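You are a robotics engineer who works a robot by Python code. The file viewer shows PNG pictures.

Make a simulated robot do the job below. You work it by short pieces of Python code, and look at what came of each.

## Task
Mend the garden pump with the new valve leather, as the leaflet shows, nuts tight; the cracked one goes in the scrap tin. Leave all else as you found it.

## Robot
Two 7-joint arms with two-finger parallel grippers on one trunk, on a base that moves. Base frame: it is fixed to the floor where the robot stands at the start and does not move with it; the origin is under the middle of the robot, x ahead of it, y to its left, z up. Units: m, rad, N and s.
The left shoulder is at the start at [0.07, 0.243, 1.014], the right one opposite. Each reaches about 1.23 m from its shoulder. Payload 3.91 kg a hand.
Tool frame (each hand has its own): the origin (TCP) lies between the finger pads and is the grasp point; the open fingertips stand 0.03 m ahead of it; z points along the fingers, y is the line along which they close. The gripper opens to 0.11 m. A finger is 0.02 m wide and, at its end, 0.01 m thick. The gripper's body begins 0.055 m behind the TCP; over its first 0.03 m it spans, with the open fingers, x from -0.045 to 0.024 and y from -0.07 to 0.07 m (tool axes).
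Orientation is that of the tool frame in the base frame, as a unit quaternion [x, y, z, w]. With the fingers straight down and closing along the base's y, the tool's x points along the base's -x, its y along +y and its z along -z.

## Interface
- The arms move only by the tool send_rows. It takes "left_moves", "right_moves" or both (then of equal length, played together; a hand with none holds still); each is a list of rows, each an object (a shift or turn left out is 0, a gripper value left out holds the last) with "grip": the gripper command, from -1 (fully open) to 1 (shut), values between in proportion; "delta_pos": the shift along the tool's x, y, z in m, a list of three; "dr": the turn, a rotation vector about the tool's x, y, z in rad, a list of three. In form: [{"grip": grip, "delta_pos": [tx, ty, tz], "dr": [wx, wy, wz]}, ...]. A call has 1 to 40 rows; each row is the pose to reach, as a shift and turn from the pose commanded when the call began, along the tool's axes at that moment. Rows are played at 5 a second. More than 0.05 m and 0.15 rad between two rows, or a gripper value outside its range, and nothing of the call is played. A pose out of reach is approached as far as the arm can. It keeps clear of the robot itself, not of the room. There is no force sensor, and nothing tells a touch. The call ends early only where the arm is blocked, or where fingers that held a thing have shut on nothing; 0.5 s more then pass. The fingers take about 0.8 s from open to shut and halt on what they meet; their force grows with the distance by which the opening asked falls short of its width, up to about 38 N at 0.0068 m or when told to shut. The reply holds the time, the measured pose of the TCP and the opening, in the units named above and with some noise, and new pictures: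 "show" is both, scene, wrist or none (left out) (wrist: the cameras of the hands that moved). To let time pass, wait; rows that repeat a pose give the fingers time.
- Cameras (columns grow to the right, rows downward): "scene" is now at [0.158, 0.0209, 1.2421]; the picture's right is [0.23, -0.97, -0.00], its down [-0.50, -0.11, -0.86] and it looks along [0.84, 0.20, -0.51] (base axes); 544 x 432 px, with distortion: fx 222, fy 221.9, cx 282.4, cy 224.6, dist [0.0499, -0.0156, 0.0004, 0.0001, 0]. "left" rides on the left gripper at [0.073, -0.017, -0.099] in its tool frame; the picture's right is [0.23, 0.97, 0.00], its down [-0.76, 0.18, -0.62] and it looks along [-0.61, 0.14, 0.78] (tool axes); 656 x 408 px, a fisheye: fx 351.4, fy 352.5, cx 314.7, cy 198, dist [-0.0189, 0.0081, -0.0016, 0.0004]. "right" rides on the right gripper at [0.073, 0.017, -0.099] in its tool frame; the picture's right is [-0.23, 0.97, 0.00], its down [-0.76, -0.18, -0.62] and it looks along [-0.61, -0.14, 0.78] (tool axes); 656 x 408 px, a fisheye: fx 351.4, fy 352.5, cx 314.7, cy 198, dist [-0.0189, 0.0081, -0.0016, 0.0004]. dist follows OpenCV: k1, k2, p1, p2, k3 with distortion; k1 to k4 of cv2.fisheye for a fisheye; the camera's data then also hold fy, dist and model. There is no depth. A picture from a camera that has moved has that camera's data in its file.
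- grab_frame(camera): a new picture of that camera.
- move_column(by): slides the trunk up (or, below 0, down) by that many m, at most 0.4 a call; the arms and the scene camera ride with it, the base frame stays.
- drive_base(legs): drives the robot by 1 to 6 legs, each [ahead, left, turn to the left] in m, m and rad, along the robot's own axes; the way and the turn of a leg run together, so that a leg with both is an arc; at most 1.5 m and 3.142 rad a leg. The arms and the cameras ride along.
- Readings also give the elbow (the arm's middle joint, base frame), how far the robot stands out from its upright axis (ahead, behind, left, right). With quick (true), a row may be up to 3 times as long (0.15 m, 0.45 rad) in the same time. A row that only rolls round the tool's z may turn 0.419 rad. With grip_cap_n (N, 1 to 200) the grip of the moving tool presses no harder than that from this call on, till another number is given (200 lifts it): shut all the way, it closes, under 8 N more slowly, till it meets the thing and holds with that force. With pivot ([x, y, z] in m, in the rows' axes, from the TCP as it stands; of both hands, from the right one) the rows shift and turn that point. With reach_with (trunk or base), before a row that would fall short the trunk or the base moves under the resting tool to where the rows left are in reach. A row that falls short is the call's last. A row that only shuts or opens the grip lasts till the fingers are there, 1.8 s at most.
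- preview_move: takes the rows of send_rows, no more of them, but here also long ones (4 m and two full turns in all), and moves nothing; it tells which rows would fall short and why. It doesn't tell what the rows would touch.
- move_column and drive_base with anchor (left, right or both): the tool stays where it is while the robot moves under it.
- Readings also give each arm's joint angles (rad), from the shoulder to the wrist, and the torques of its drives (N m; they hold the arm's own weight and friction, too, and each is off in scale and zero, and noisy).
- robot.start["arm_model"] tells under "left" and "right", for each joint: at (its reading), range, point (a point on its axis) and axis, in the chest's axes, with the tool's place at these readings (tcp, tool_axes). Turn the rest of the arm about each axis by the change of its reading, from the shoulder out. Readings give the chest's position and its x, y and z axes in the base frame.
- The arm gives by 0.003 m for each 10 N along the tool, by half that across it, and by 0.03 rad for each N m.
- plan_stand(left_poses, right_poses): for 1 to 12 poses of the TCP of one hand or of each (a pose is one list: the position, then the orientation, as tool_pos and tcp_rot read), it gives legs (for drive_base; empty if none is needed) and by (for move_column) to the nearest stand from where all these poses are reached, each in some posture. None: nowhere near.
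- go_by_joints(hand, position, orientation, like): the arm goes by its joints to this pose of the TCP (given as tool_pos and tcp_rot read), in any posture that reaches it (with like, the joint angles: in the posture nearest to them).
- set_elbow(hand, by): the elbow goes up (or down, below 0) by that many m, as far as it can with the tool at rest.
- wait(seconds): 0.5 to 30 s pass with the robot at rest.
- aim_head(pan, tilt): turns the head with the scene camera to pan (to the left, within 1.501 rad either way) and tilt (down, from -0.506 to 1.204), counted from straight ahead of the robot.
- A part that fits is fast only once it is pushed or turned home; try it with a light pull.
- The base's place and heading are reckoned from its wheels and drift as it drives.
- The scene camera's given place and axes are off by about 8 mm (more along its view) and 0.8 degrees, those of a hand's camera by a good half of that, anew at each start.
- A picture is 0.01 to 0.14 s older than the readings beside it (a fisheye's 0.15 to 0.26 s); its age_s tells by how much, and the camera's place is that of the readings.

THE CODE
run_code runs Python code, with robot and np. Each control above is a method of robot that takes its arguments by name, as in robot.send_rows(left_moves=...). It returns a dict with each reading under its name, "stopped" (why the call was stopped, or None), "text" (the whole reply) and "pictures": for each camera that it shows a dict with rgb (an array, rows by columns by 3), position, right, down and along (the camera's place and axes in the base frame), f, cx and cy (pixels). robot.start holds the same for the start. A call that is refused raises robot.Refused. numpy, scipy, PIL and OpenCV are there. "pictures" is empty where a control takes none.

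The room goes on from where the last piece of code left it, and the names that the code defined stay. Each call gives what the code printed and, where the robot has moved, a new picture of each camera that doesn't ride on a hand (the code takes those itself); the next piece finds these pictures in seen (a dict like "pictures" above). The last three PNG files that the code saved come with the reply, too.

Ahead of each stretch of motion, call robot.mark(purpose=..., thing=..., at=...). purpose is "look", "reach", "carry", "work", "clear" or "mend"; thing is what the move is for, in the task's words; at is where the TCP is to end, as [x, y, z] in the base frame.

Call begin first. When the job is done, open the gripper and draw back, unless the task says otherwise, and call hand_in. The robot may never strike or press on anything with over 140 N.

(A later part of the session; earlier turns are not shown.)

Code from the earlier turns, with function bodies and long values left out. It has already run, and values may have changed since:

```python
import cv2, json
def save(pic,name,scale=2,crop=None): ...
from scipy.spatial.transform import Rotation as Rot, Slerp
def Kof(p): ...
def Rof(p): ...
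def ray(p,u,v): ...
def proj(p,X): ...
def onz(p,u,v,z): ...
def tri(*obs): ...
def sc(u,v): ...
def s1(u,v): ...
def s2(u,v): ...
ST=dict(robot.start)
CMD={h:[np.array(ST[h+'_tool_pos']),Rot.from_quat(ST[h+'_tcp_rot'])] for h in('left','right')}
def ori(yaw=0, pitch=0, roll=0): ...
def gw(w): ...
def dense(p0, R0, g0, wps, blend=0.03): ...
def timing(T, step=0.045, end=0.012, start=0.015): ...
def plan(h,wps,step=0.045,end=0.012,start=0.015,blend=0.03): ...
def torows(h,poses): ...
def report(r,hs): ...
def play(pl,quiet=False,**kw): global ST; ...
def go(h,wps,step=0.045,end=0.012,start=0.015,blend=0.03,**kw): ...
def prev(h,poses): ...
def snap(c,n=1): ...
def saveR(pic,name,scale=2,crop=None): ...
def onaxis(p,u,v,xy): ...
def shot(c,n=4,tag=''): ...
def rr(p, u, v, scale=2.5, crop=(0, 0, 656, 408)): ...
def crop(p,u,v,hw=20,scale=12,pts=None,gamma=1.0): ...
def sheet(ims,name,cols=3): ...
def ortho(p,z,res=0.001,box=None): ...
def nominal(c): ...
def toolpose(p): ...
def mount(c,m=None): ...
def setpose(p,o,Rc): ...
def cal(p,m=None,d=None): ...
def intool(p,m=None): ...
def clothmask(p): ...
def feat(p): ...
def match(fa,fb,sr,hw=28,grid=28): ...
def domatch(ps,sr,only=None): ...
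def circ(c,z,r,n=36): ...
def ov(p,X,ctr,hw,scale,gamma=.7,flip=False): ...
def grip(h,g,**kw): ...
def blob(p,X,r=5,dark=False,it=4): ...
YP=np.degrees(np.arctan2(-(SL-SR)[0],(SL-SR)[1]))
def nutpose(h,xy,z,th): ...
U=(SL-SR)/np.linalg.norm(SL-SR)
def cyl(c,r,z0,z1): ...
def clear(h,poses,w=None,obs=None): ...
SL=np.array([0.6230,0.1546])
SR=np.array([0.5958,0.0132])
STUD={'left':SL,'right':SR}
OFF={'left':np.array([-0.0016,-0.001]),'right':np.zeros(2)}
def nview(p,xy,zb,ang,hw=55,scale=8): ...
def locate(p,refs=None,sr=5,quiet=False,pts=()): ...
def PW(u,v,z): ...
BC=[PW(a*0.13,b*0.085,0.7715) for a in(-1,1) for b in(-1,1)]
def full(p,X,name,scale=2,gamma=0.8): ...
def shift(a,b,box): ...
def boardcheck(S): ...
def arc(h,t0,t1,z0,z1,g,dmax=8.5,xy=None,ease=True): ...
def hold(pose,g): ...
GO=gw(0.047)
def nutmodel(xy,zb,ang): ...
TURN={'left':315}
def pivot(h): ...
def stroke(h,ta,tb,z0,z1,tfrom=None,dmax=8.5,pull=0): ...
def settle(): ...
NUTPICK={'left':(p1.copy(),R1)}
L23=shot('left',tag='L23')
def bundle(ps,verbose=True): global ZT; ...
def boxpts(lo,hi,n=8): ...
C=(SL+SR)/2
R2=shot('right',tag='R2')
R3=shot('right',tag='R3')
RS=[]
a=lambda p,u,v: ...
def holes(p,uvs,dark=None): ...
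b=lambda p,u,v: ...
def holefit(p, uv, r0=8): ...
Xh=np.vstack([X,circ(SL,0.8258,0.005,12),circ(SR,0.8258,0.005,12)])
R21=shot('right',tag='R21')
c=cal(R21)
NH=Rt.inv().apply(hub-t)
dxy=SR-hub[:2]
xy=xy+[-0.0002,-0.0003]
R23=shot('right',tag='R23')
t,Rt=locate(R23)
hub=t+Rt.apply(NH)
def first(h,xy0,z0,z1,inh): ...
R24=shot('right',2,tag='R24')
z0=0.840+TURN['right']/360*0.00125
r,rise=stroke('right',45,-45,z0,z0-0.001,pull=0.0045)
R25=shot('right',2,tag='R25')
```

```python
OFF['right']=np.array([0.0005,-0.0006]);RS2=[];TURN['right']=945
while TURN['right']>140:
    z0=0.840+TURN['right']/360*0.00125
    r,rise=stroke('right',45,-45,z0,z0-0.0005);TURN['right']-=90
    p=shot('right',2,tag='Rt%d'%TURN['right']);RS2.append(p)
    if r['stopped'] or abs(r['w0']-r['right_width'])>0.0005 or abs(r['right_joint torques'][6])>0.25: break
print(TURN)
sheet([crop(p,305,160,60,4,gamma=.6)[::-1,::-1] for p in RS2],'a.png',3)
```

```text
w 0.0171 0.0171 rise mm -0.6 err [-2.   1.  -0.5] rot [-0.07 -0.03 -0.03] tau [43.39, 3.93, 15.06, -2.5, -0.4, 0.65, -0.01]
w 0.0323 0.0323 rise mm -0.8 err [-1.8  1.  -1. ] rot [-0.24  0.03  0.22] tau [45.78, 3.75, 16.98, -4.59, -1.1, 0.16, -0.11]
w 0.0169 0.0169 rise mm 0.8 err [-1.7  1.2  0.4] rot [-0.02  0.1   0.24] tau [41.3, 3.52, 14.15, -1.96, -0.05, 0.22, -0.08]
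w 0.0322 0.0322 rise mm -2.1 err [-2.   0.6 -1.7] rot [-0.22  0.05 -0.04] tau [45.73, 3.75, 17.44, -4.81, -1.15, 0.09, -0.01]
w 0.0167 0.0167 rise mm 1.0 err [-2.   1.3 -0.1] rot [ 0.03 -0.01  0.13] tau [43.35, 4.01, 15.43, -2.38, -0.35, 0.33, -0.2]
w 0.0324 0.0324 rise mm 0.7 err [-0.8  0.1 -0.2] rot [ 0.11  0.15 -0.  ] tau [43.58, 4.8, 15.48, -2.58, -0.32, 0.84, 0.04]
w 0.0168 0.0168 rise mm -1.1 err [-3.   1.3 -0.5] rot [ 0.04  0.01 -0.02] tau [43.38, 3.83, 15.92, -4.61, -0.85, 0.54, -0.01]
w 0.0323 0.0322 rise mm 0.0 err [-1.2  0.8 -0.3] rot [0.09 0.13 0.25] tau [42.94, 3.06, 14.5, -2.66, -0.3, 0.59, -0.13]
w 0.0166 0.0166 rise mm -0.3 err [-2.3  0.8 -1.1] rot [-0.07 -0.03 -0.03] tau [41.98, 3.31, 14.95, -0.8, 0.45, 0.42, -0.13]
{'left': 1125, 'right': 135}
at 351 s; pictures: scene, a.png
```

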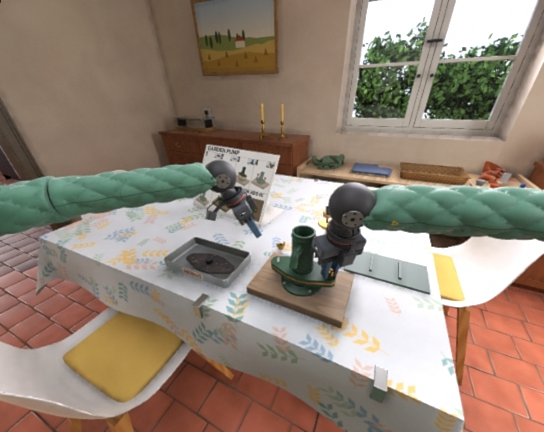

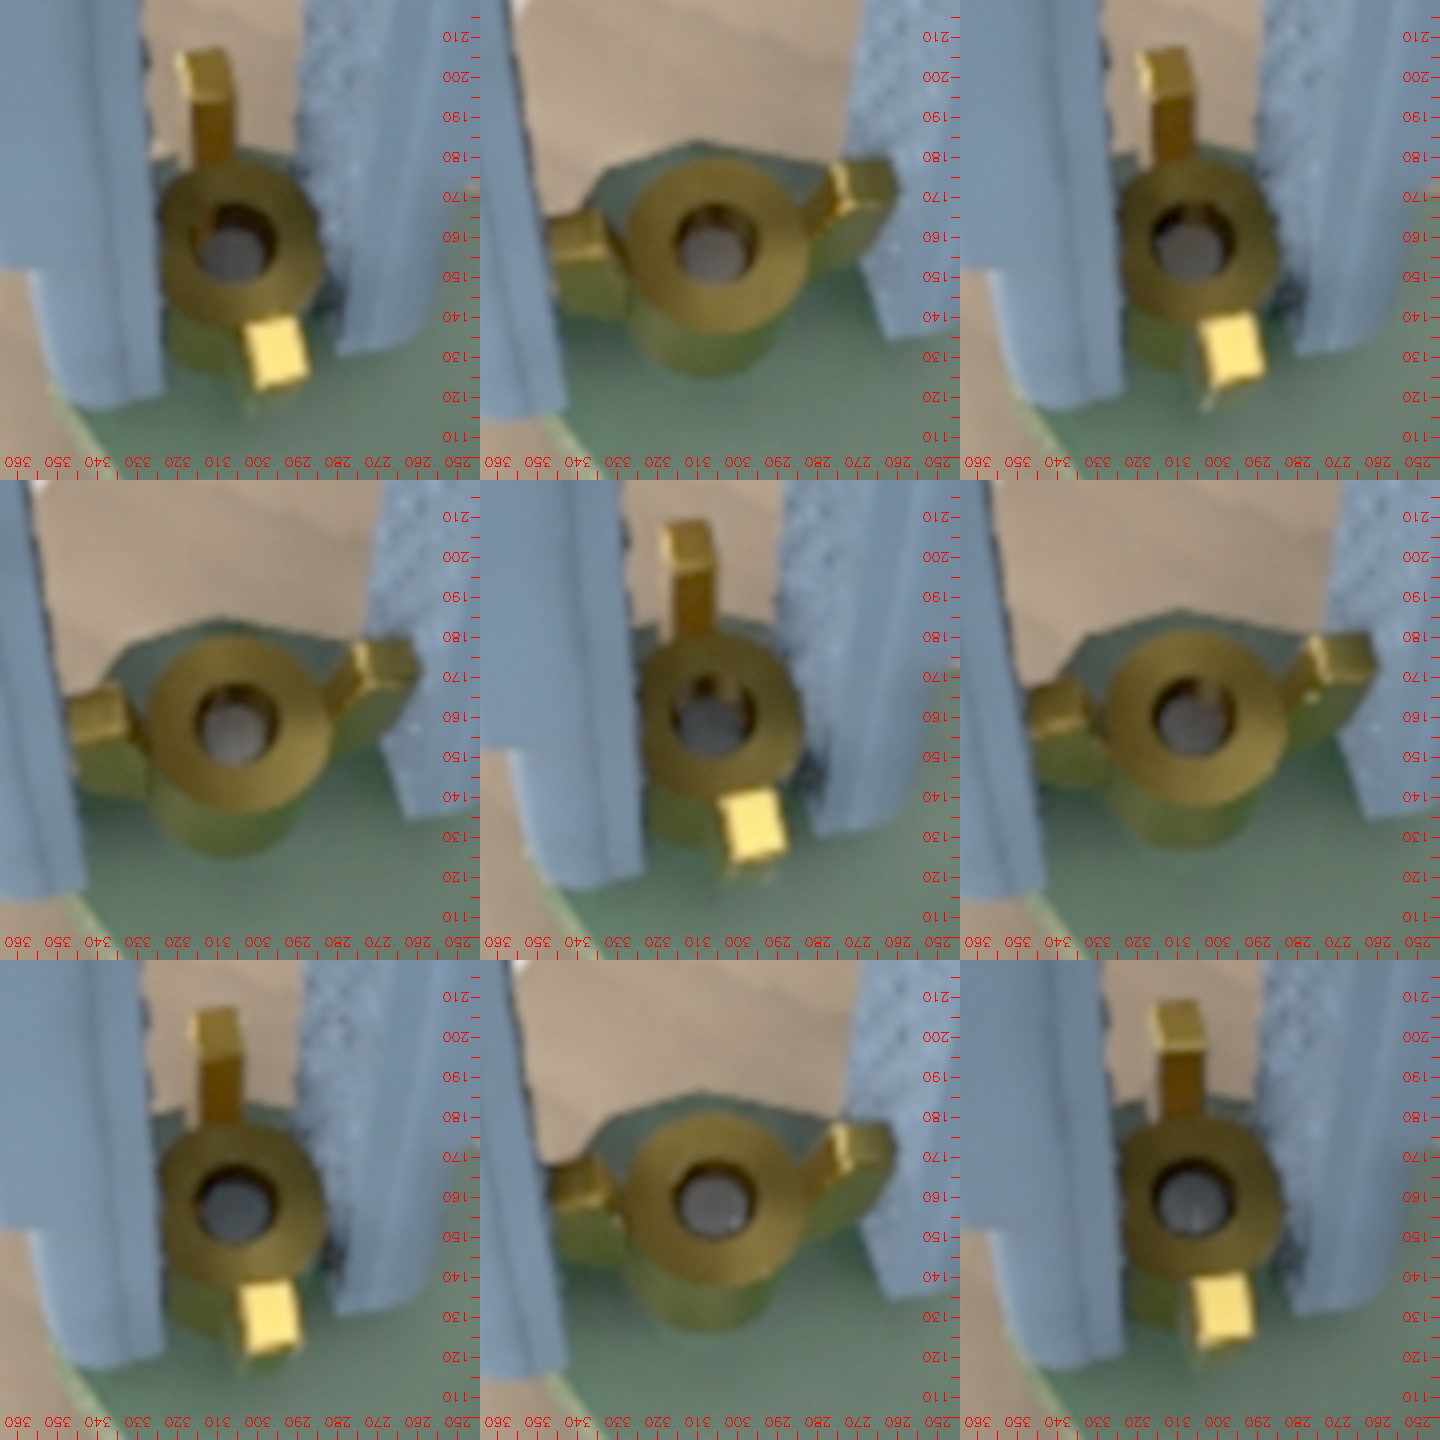

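```python
def regrip(h,tfrom,ta,z0):
    back=arc(h,tfrom,ta,pivot(h)[2],z0,GO,ease=False)
    return play({h:hold(CMD[h],GO)+back+hold(back[-1],1)})
def state(h,r,th):
    e=np.degrees((Rot.from_quat(r[h+'_tcp_rot'])*CMD[h][1].inv()).as_rotvec())
    print('th',th,'w',r[h+'_width'],'err',np.round((r[h+'_tool_pos']-CMD[h][0])*1e3,1),'rot',np.round(e,2),'tau',r[h+'_joint torques']);return e[2]
def snug(h,ths,z,t7=0.0,lim=0.45):
    out=[]
    for t0,t1 in zip(ths[:-1],ths[1:]):
        w0=ST[h+'_width'];r=play({h:arc(h,t0,t1,z,z,1,7.6,ease=False)},quiet=True);e=state(h,r,t1);out.append(shot(h,2,tag='sn'))
        if r['stopped'] or abs(r[h+'_joint torques'][6]-t7)>lim or e>0.9 or abs(r[h+'_width']-w0)>0.0006: break
    return out,t1
r=regrip('right',-45,45,0.8404)
Q,th=snug('right',[45,-15,-30,-45],0.840,-0.05)
sheet([crop(p,305,160,60,5,gamma=.6)[::-1,::-1] for p in Q],'a.png',3)
```

```text
right pos [0.598  0.0097 0.8623] err mm [-0.7  1.  -0.1] rot err deg [-0.37  0.02  0.01] w 0.032 
   q [1.602, 0.604, -1.52, 2.098, -1.391, 1.456, -0.677] tau [43.66, 3.72, 16.26, -1.81, -0.04, 0.14, 0.01]
th -15 w 0.032 err [-2.   0.2  1. ] rot [ 0.01  0.09 -0.03] tau [41.66, 3.05, 14.33, -2.36, -0.13, 0.18, 0.0]
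th -30 w 0.032 err [-2.2  0.  -0. ] rot [ 0.06  0.04 -0.09] tau [41.58, 2.66, 13.89, -3.06, -0.31, 0.37, -0.15]
th -45 w 0.032 err [-1.5  0.5  0.4] rot [-0.01  0.11  0.1 ] tau [41.77, 2.82, 13.17, -2.62, -0.03, 0.4, -0.04]
at 358 s; pictures: scene, a.png
```

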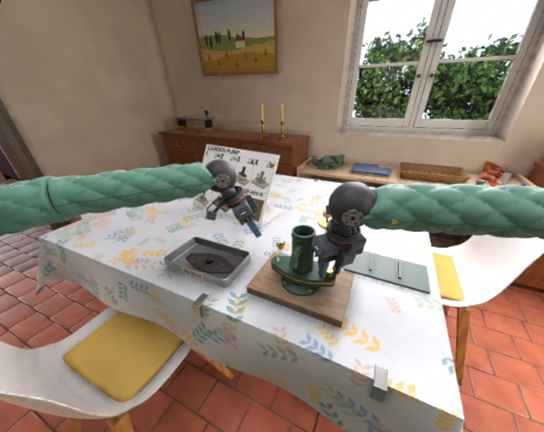

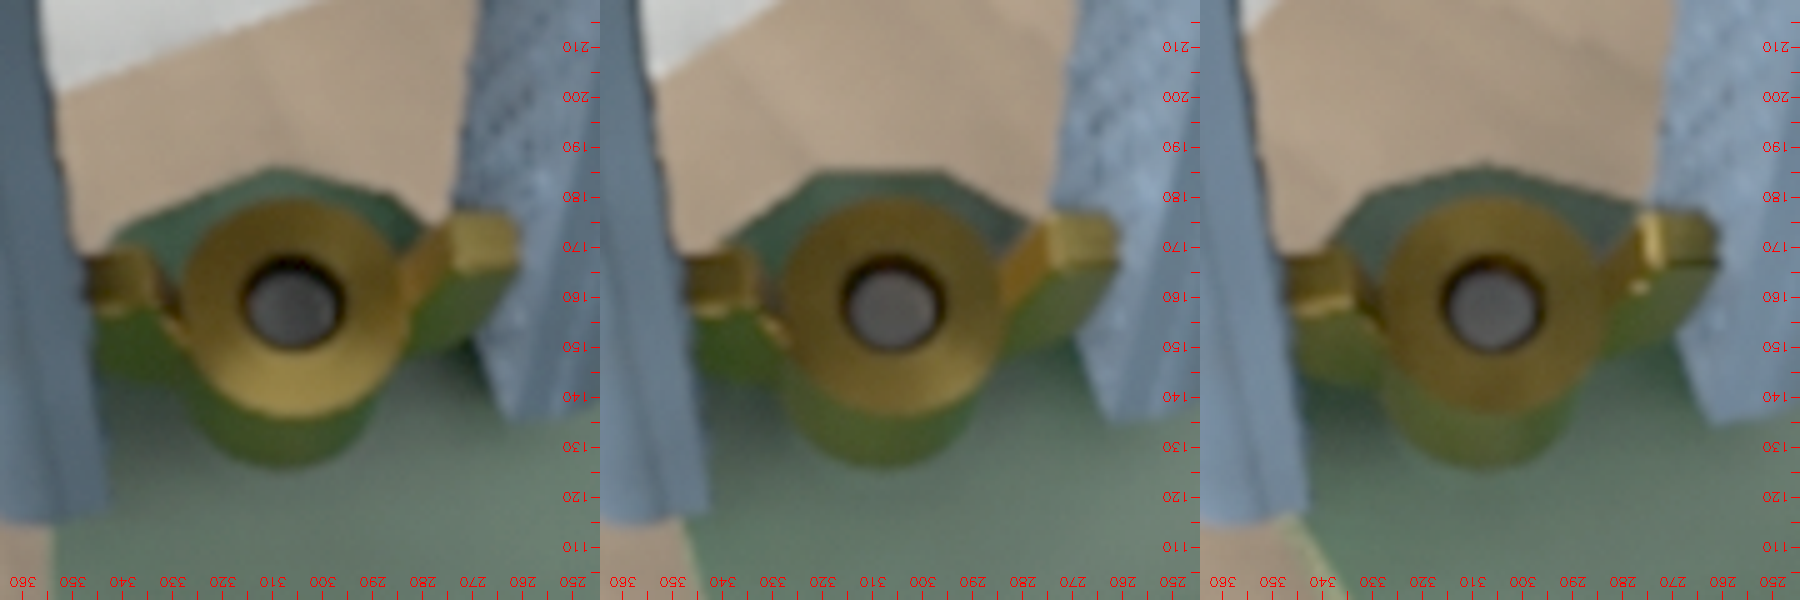

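```python
r=regrip('right',-45,45,0.840)
Q,th=snug('right',[45,30,15,7.5,0,-7.5,-15],0.8398,-0.05)
sheet([crop(p,305,160,60,5,gamma=.6)[::-1,::-1] for p in Q],'a.png',3)
```

```text
right pos [0.599  0.0096 0.8624] err mm [0.3 0.9 0.4] rot err deg [-0.21  0.06  0.1 ] w 0.0166 
   q [1.606, 0.604, -1.534, 2.098, -1.395, 1.443, -0.681] tau [45.09, 1.95, 16.72, -0.24, 0.47, 0.12, 0.05]
th 30 w 0.0168 err [-0.6  0.5 -1.4] rot [-0.05 -0.04  0.65] tau [43.69, 3.21, 15.66, 0.1, 0.77, 0.42, 0.06]
th 15 w 0.016 err [-2.1 -0.3 -1.1] rot [-0.38 -0.02 -0.25] tau [43.86, 0.86, 16.22, -1.54, 0.12, -0.39, -0.05]
at 364 s; pictures: scene, a.png
```

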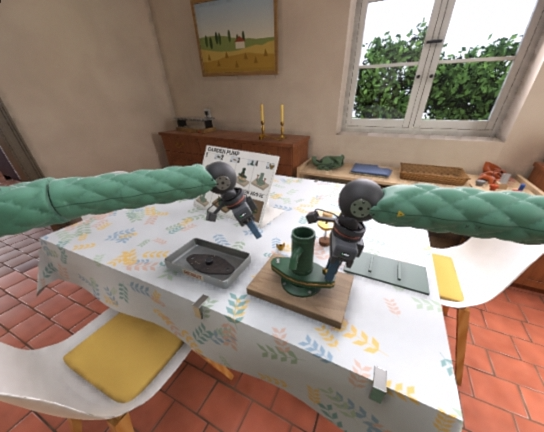

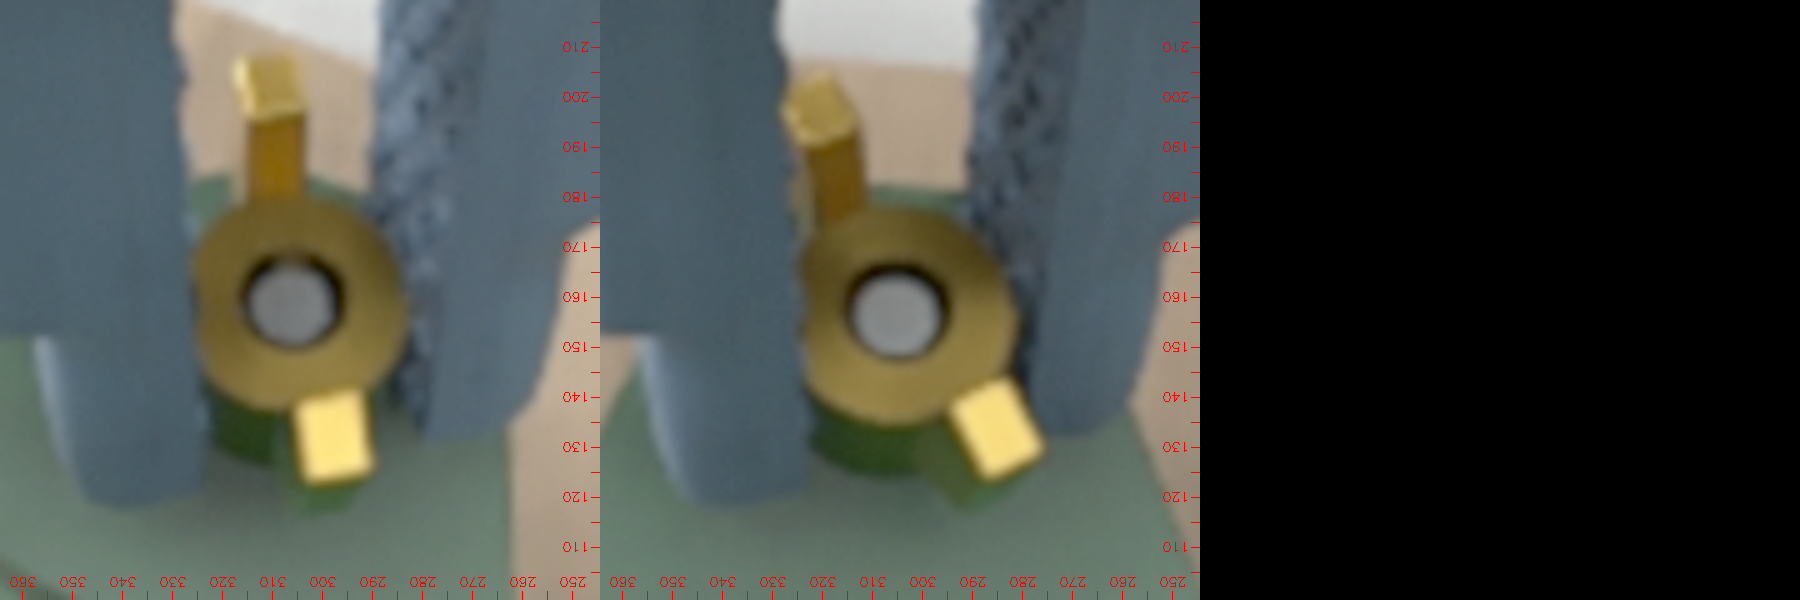

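```python
r=play({'right':[(*nutpose('right',SR+OFF['right'],0.8398,t),1) for t in(11,8,7.5)]},quiet=True);state('right',r,7.5)
R26=shot('right',tag='R26');locate(R26)
sheet([crop(R26,305,160,50,8,gamma=.6),crop(R3,305,160,50,8,gamma=.6)],'a.png',2)
```

```text
th 7.5 w 0.0157 err [-2.8  0.1 -1.3] rot [-0.47  0.13  0.67] tau [43.97, 1.14, 16.11, -1.8, 0.08, -0.41, 0.16]
R26 n 32 med px 0.38 tool [0.5948 0.0095 0.861 ] vs cmd mm [-1.1  1.5 -0.8] deg [-0.43  0.07  1.15] | meas-cmd [-2.8  0.1 -1.3] cam-cmd [-2.6  0.3 -2.6]
at 364 s; pictures: scene, a.png
```

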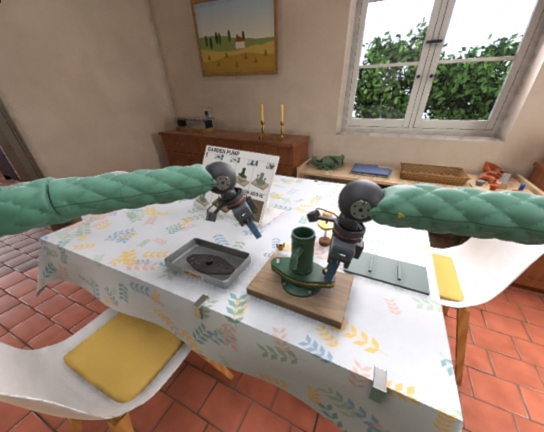

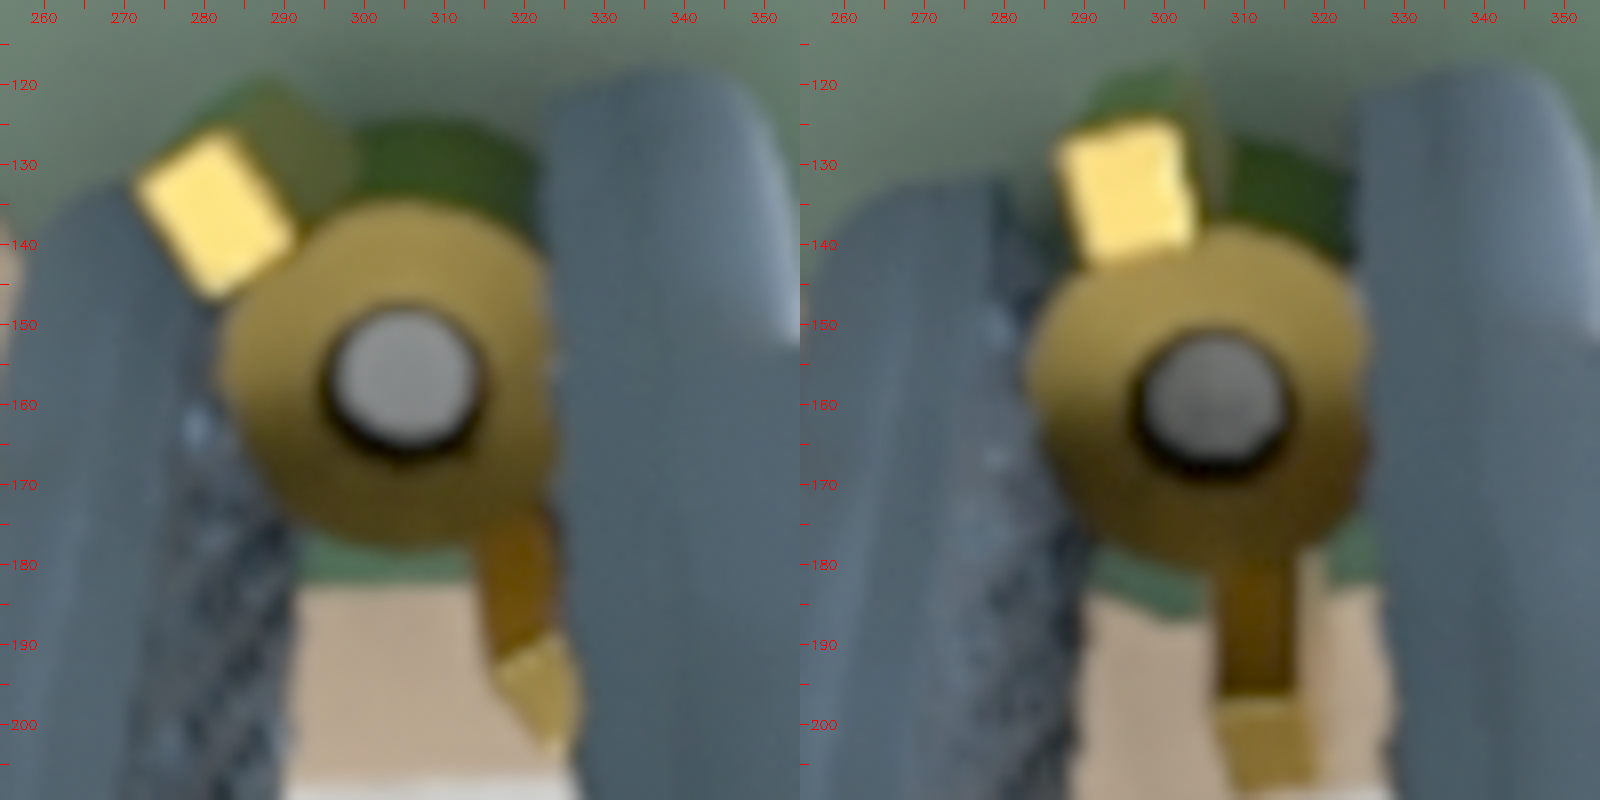

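```python
r=play({'right':[(*nutpose('right',SR+OFF['right'],0.8398,t),1) for t in(4.5,2,1.5)]},quiet=True);state('right',r,1.5)
R27=shot('right',tag='R27');locate(R27)
box=lambda s,h=0.03:(s[0]-h,s[0]+h,s[1]-h,s[1]+h)
sheet([crop(R27,305,160,50,6,gamma=.6)]+[ortho(cal(p),0.8525,0.0001,box(SR))[0][:600,:600] for p in(R26,R27)],'a.png',3)
S37=shot('scene',4);sheet([ov(S37,np.vstack([BC,circ(C,0.941,0.027),[[*SL,0.841]]]),[*C,0.85],65,6)],'b.png',1)
```

```text
th 1.5 w 0.0157 err [-2.8  0.1 -1.3] rot [-0.34  0.21  0.64] tau [43.99, 2.03, 17.18, -3.63, -0.95, -1.2, 0.34]
R27 n 33 med px 0.16 tool [0.5947 0.008  0.8606] vs cmd mm [-0.6  0.1 -1.2] deg [-0.43  0.23  1.06] | meas-cmd [-2.8  0.1 -1.3] cam-cmd [-2.9  1.5 -0.9]
at 365 s; pictures: scene, a.png, b.png
```

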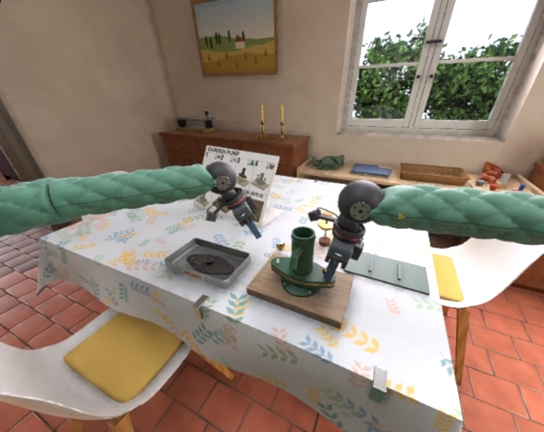

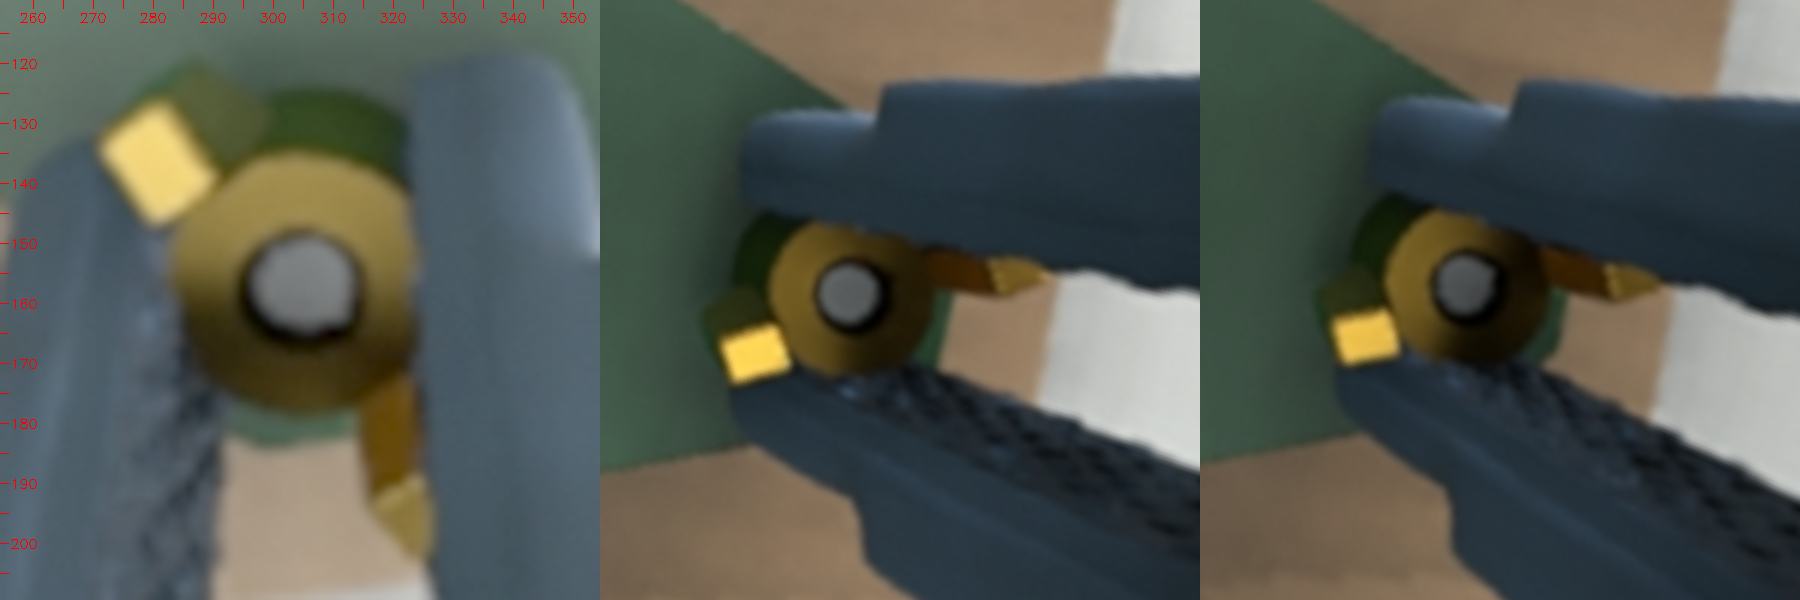

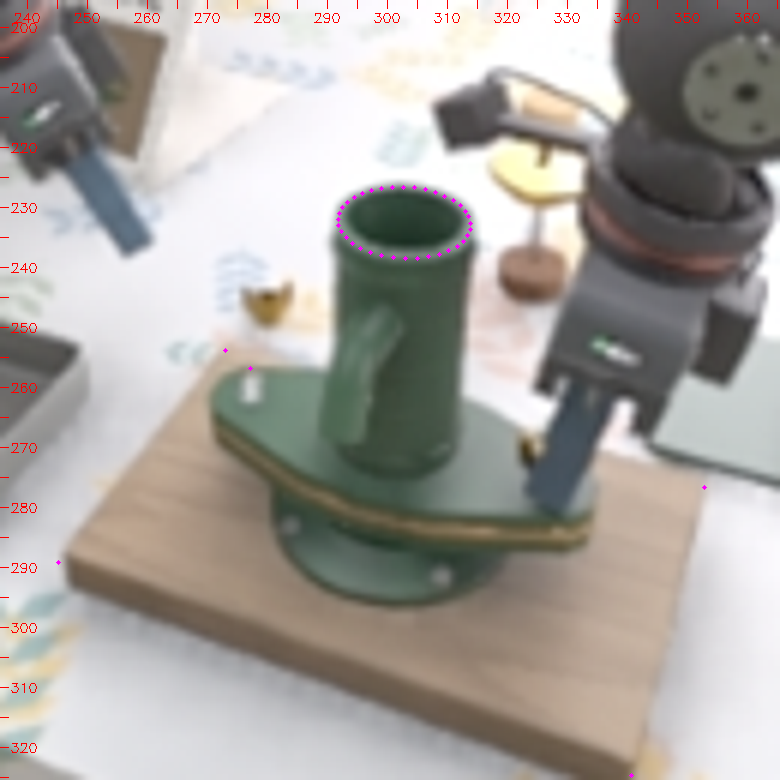

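```python
Q=[R27];th=1.5
for k in range(2):
    r=play({'right':[(*nutpose('right',SR+OFF['right'],0.8396,th-t),1) for t in(3,5.5,6)]},quiet=True);th-=6;e=state('right',r,th)
    p=shot('right',2,tag='Rq');locate(p);Q.append(p)
    if r['stopped'] or r['right_joint torques'][6]>0.6 or r['right_width']>0.0168: break
sheet([ortho(cal(p),0.8525,0.0001,box(SR))[0][:600,:600] for p in Q],'a.png',3)
```

```text
th -4.5 w 0.0158 err [-1.7 -0.7  0.3] rot [-0.5   0.32  0.51] tau [43.47, 0.52, 16.31, -1.45, -0.07, -0.63, 0.26]
Rq n 19 med px 0.19 tool [0.5945 0.0083 0.8605] vs cmd mm [-0.4  0.2 -1.1] deg [-0.5   0.31  0.94] | meas-cmd [-1.7 -0.7  0.3] cam-cmd [-1.4  0.2 -0.9]
th -10.5 w 0.016 err [-1.6 -0.6  0.2] rot [-0.44  0.51  0.99] tau [44.32, 2.09, 16.6, -3.72, -1.02, -0.48, 0.19]
Rq n 0 med px -1.00 tool [0.592  0.0075 0.8607] vs cmd mm [-2.4 -0.8 -0.9] deg [-0.45  0.49  0.92] | meas-cmd [-1.6 -0.6  0.2] cam-cmd [-3.1 -0.9 -2. ]
at 367 s; pictures: scene, a.png
```

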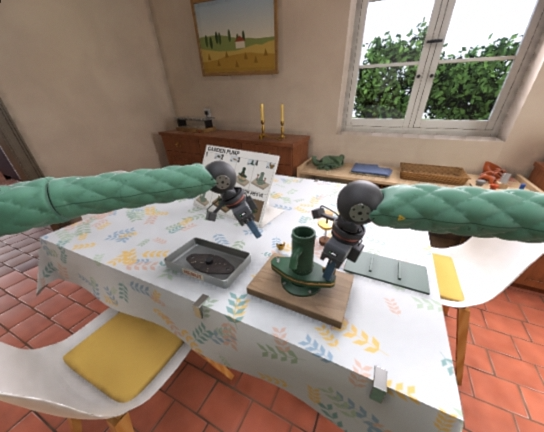

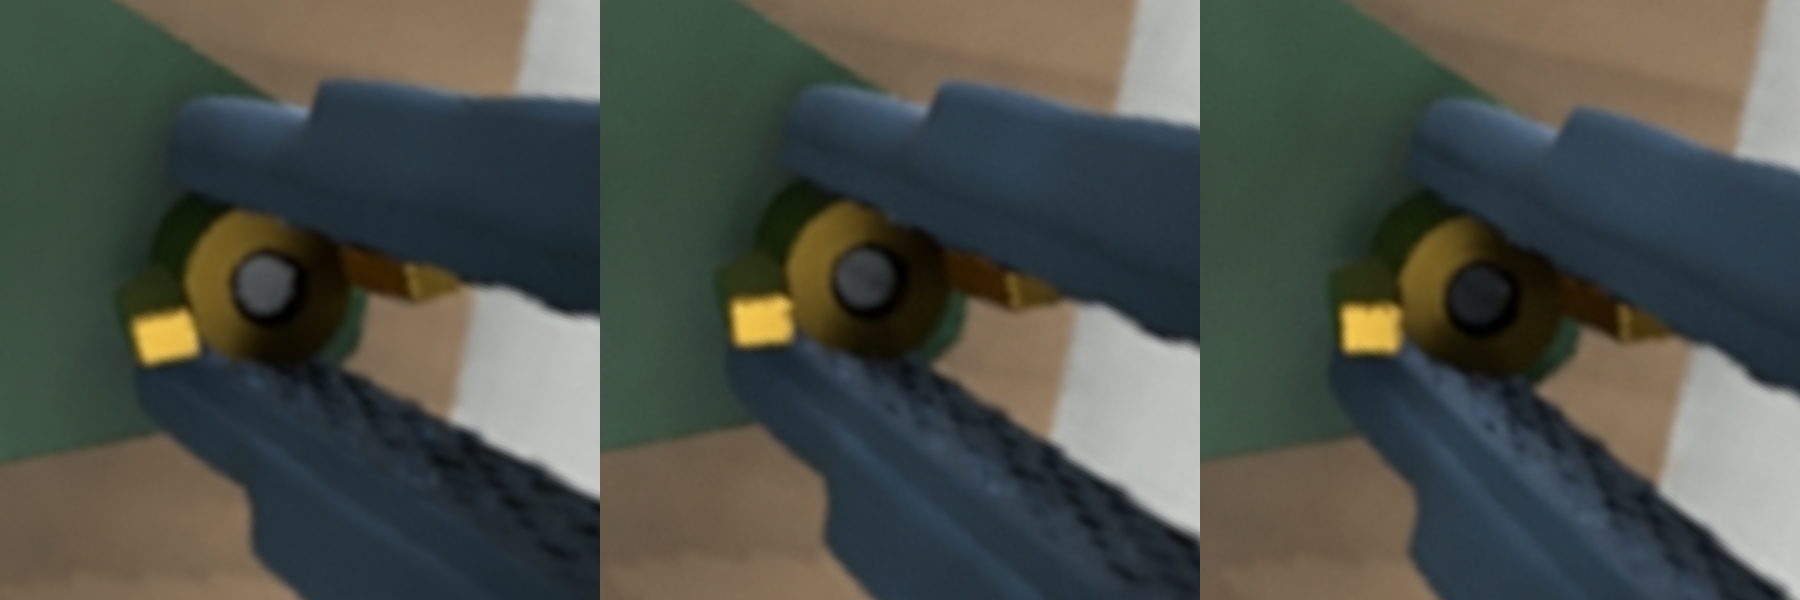

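```python
Q=[Q[-1]]
for k in range(3):
    r=play({'right':[(*nutpose('right',SR+OFF['right'],0.8396,th-t),1) for t in(3,5.5,6)]},quiet=True);th-=6;e=state('right',r,th)
    p=shot('right',2,tag='Rq');Q.append(p)
    if r['stopped'] or r['right_joint torques'][6]>0.6 or r['right_width']>0.0172: break
def lined(p,s,z=0.8525):
    im=np.ascontiguousarray((255*(ortho(cal(p),z,0.0001,box(s))[0][:600,:600]/255.)**.7).astype(np.uint8))
    for o in(-60,0,60): cv2.line(im,(int(300-300*U[1]),int(300+o-300*U[0])),(int(300+300*U[1]),int(300+o+300*U[0])),(255,0,255),1)
    return im
sheet([lined(p,SR) for p in Q]+[lined(R3,SR)],'a.png',3)
```

```text
th -16.5 w 0.0159 err [-2.3 -0.   0.7] rot [-0.4   0.32  0.23] tau [43.23, 2.36, 16.0, -2.45, -0.5, -0.22, 0.2]
th -22.5 w 0.0159 err [-2.2  0.1  0.7] rot [-0.52  0.48  0.5 ] tau [42.5, 3.75, 15.48, -2.48, 0.0, 0.53, 0.28]
th -28.5 w 0.0159 err [-1.6  1.  -0.8] rot [-0.49  0.43  0.67] tau [42.88, 3.61, 14.91, -2.23, -0.36, 0.56, 0.18]
at 370 s; pictures: scene, a.png
```

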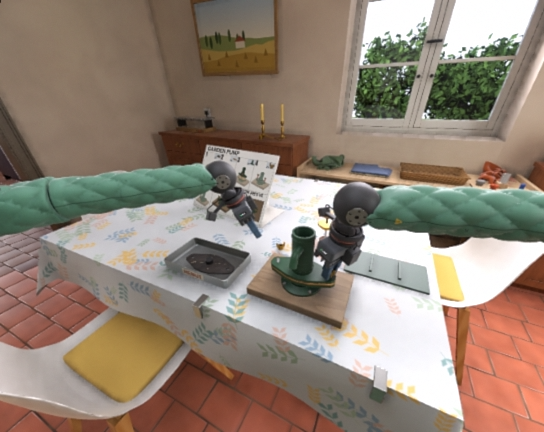

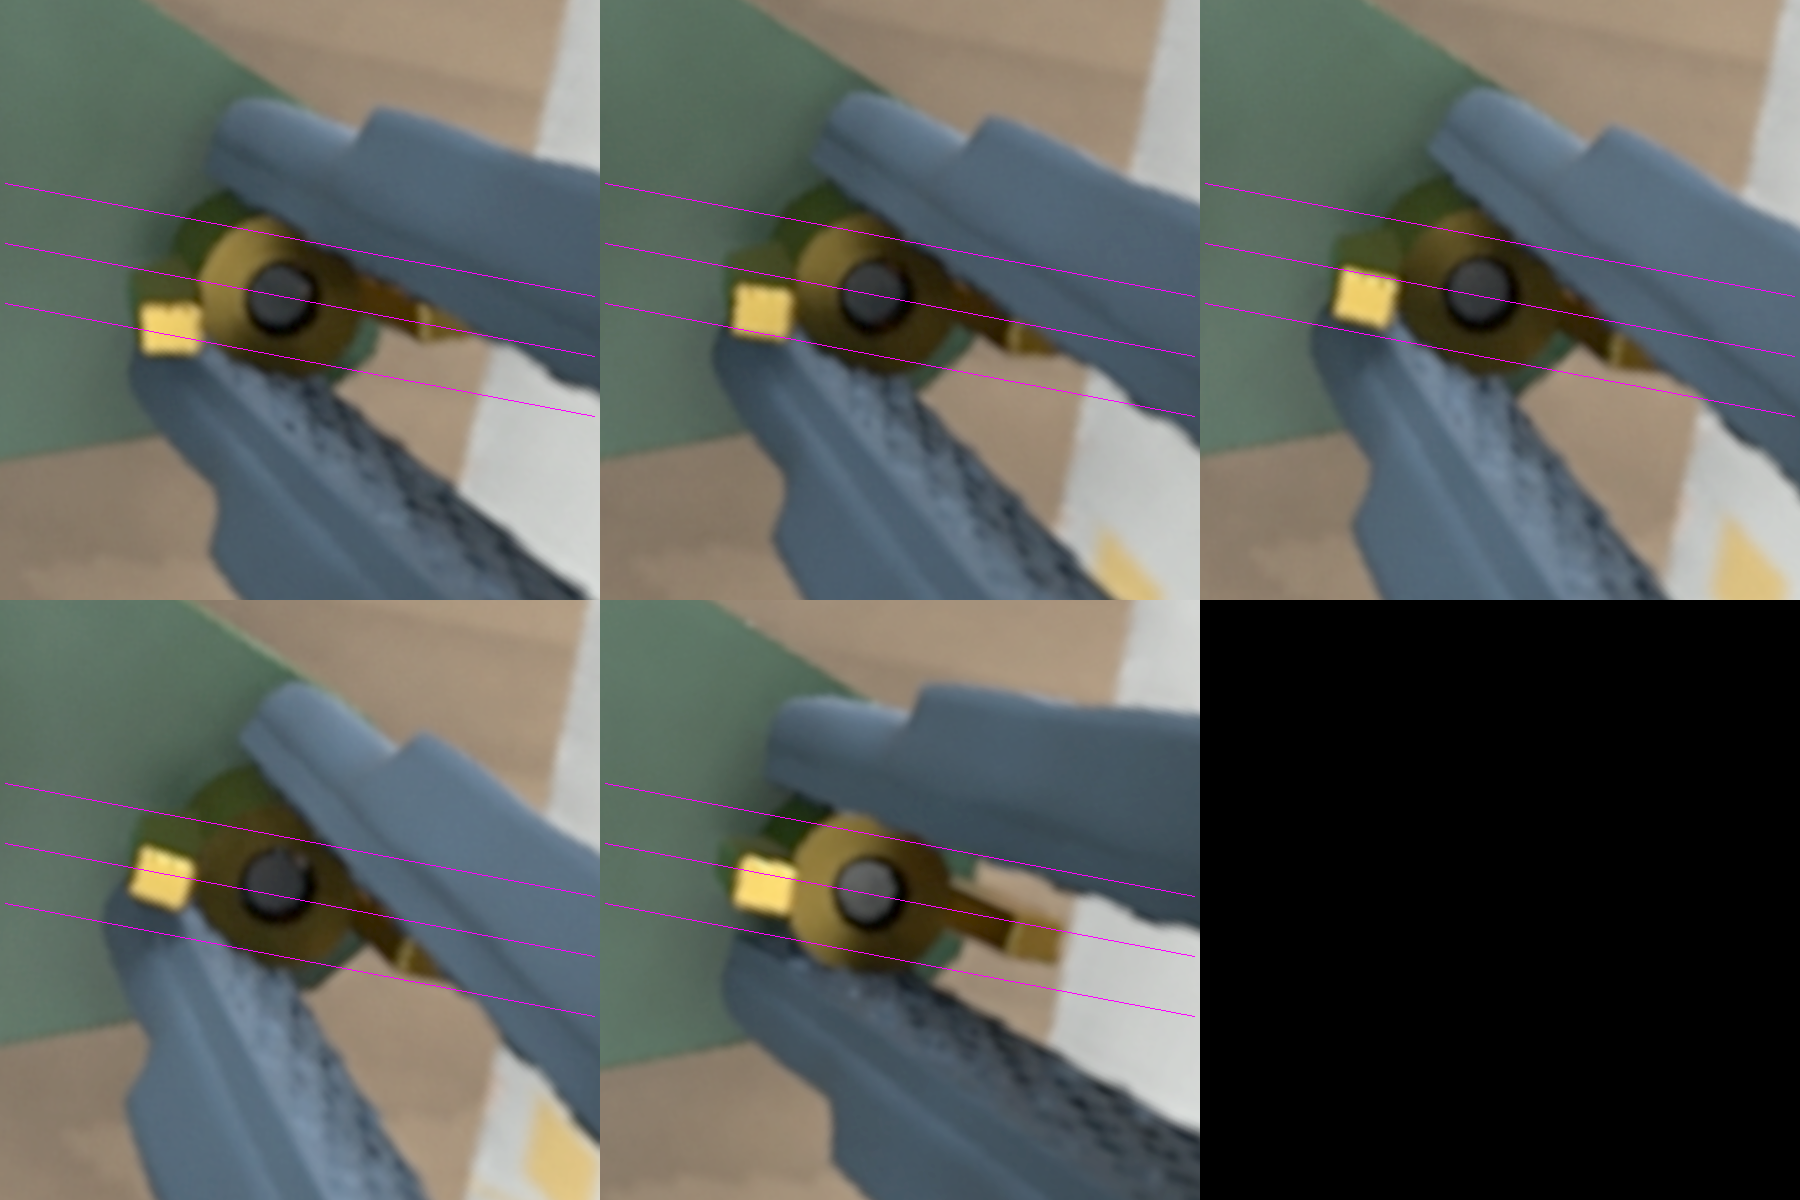

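```python
z_=ST['right_tool_pos'][2]
r=play({'right':[(*nutpose('right',SR+OFF['right'],z,th),1) for z in(0.842,0.843)]},quiet=True);state('right',r,th);print('rise',r['right_tool_pos'][2]-z_)
robot.mark(purpose='clear',thing='right wing nut',at=[0.53,-0.19,0.95])
r=grip('right',GO);R28=shot('right',2,tag='R28')
r=go('right',[(CMD['right'][0]+[0,0,0.035],)],end=0.004)
R29=shot('right',2,tag='R29');locate(R29)
sheet([lined(p,SR) for p in(Q[-1],R28,R29)]+[crop(p,*proj(cal(p),[*SR,0.842])[0],30,10,gamma=.6) for p in(R2,R29)],'a.png',3)
```

```text
th -28.5 w 0.0157 err [-1.6  1.  -4.2] rot [-0.36  0.51  0.33] tau [47.78, 3.28, 19.79, -3.07, -0.74, 0.24, 0.14]
rise 0.0
right pos [0.5923 0.0087 0.8637] err mm [-0.8 -0.3 -1.3] rot err deg [-0.35  0.02 -0.07] w 0.0464 
   q [1.663, 0.611, -1.585, 2.206, -1.634, 1.405, 0.724] tau [43.27, 1.58, 16.13, -2.23, -0.2, -0.17, 0.02]
right pos [0.5908 0.009  0.9002] err mm [-2.3  0.   0.2] rot err deg [-0.3  -0.08 -0.08] w 0.0464 
   q [1.705, 0.611, -1.553, 2.201, -1.573, 1.429, 0.719] tau [42.76, 2.48, 15.86, -3.17, -0.06, -0.12, -0.05]
R29 n 7 med px -1.00 tool [0.591  0.0094 0.8993] vs cmd mm [-2.2  0.4 -0.7] deg [-0.27 -0.11 -0.14] | meas-cmd [-2.3  0.   0.2] cam-cmd [-2.   0.8 -1.6]
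at 372 s; pictures: scene, a.png
```

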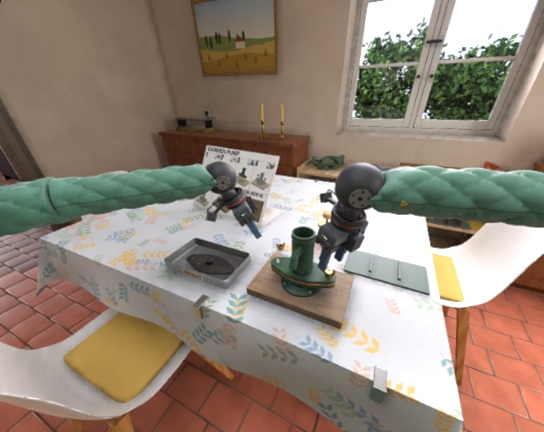

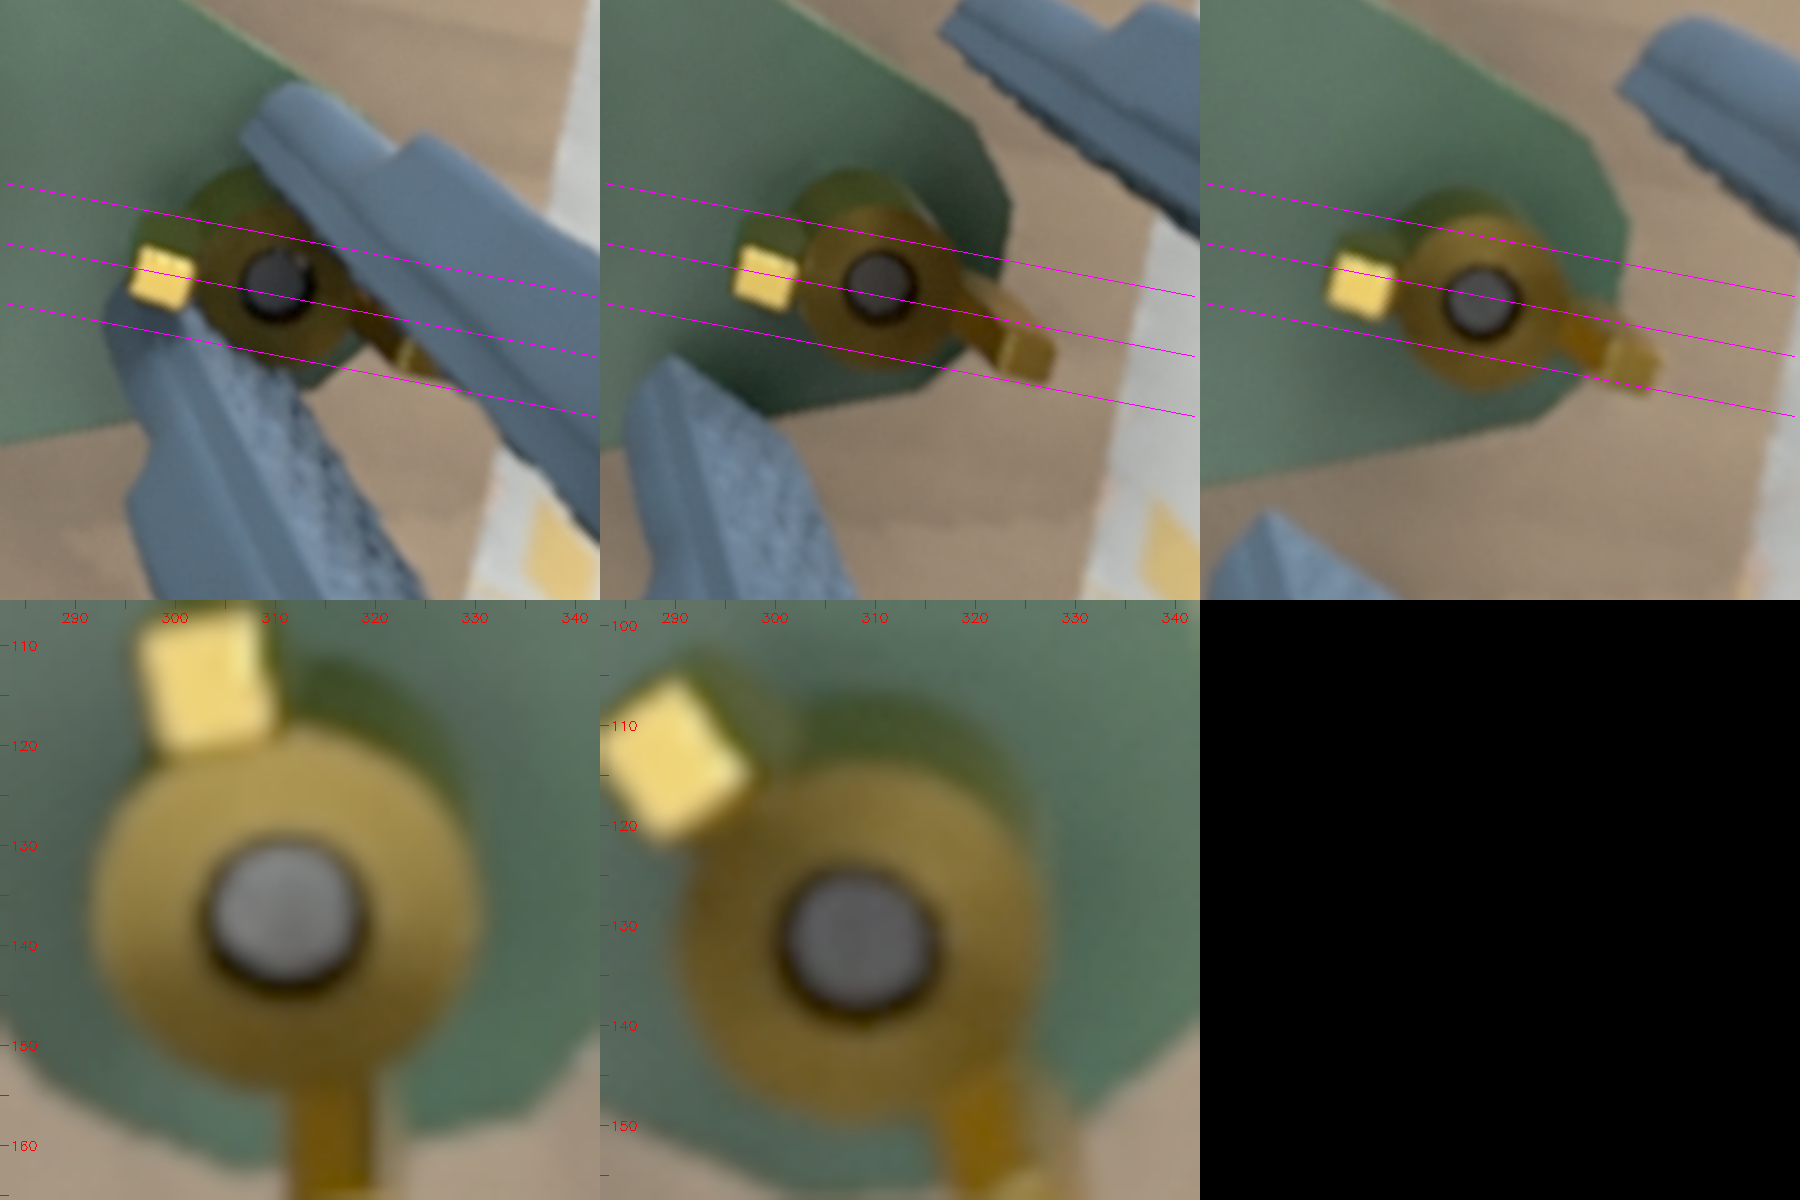

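```python
robot.mark(purpose='clear',thing='right wing nut',at=[0.55,-0.2,0.96])
r=go('right',[([0.55,-0.2,0.96],)])
pq,Rq=NUTPICK['left'];pq=pq+[0,0,0.0008]
robot.mark(purpose='reach',thing='left wing nut',at=pq.tolist())
r=go('left',[(pq+[0,0,0.04],),(pq,)],end=0.005)
L38=shot('left',2,tag='L38')
sheet([crop(p,297,140,90,4)[::-1,::-1] for p in(L23,L38)],'a.png',2)
```

```text
right pos [ 0.5488 -0.199   0.9609] err mm [-1.2  1.   0.9] rot err deg [-0.2  -0.03 -0.07] w 0.0464 
   q [1.778, 1.068, -1.473, 2.365, -1.398, 1.504, 0.431] tau [31.93, -2.18, 13.98, -5.44, -0.15, -0.06, 0.06]
left pos [0.7686 0.1924 0.7857] err mm [-1.3 -0.2  0.8] rot err deg [-0.    0.01  0.3 ] w 0.0367 
   q [1.553, 0.941, -1.641, 1.943, 1.508, -1.072, 0.038] tau [40.01, -0.99, 19.0, 2.16, 0.45, -0.25, -0.47]
at 377 s; pictures: scene, a.png
```

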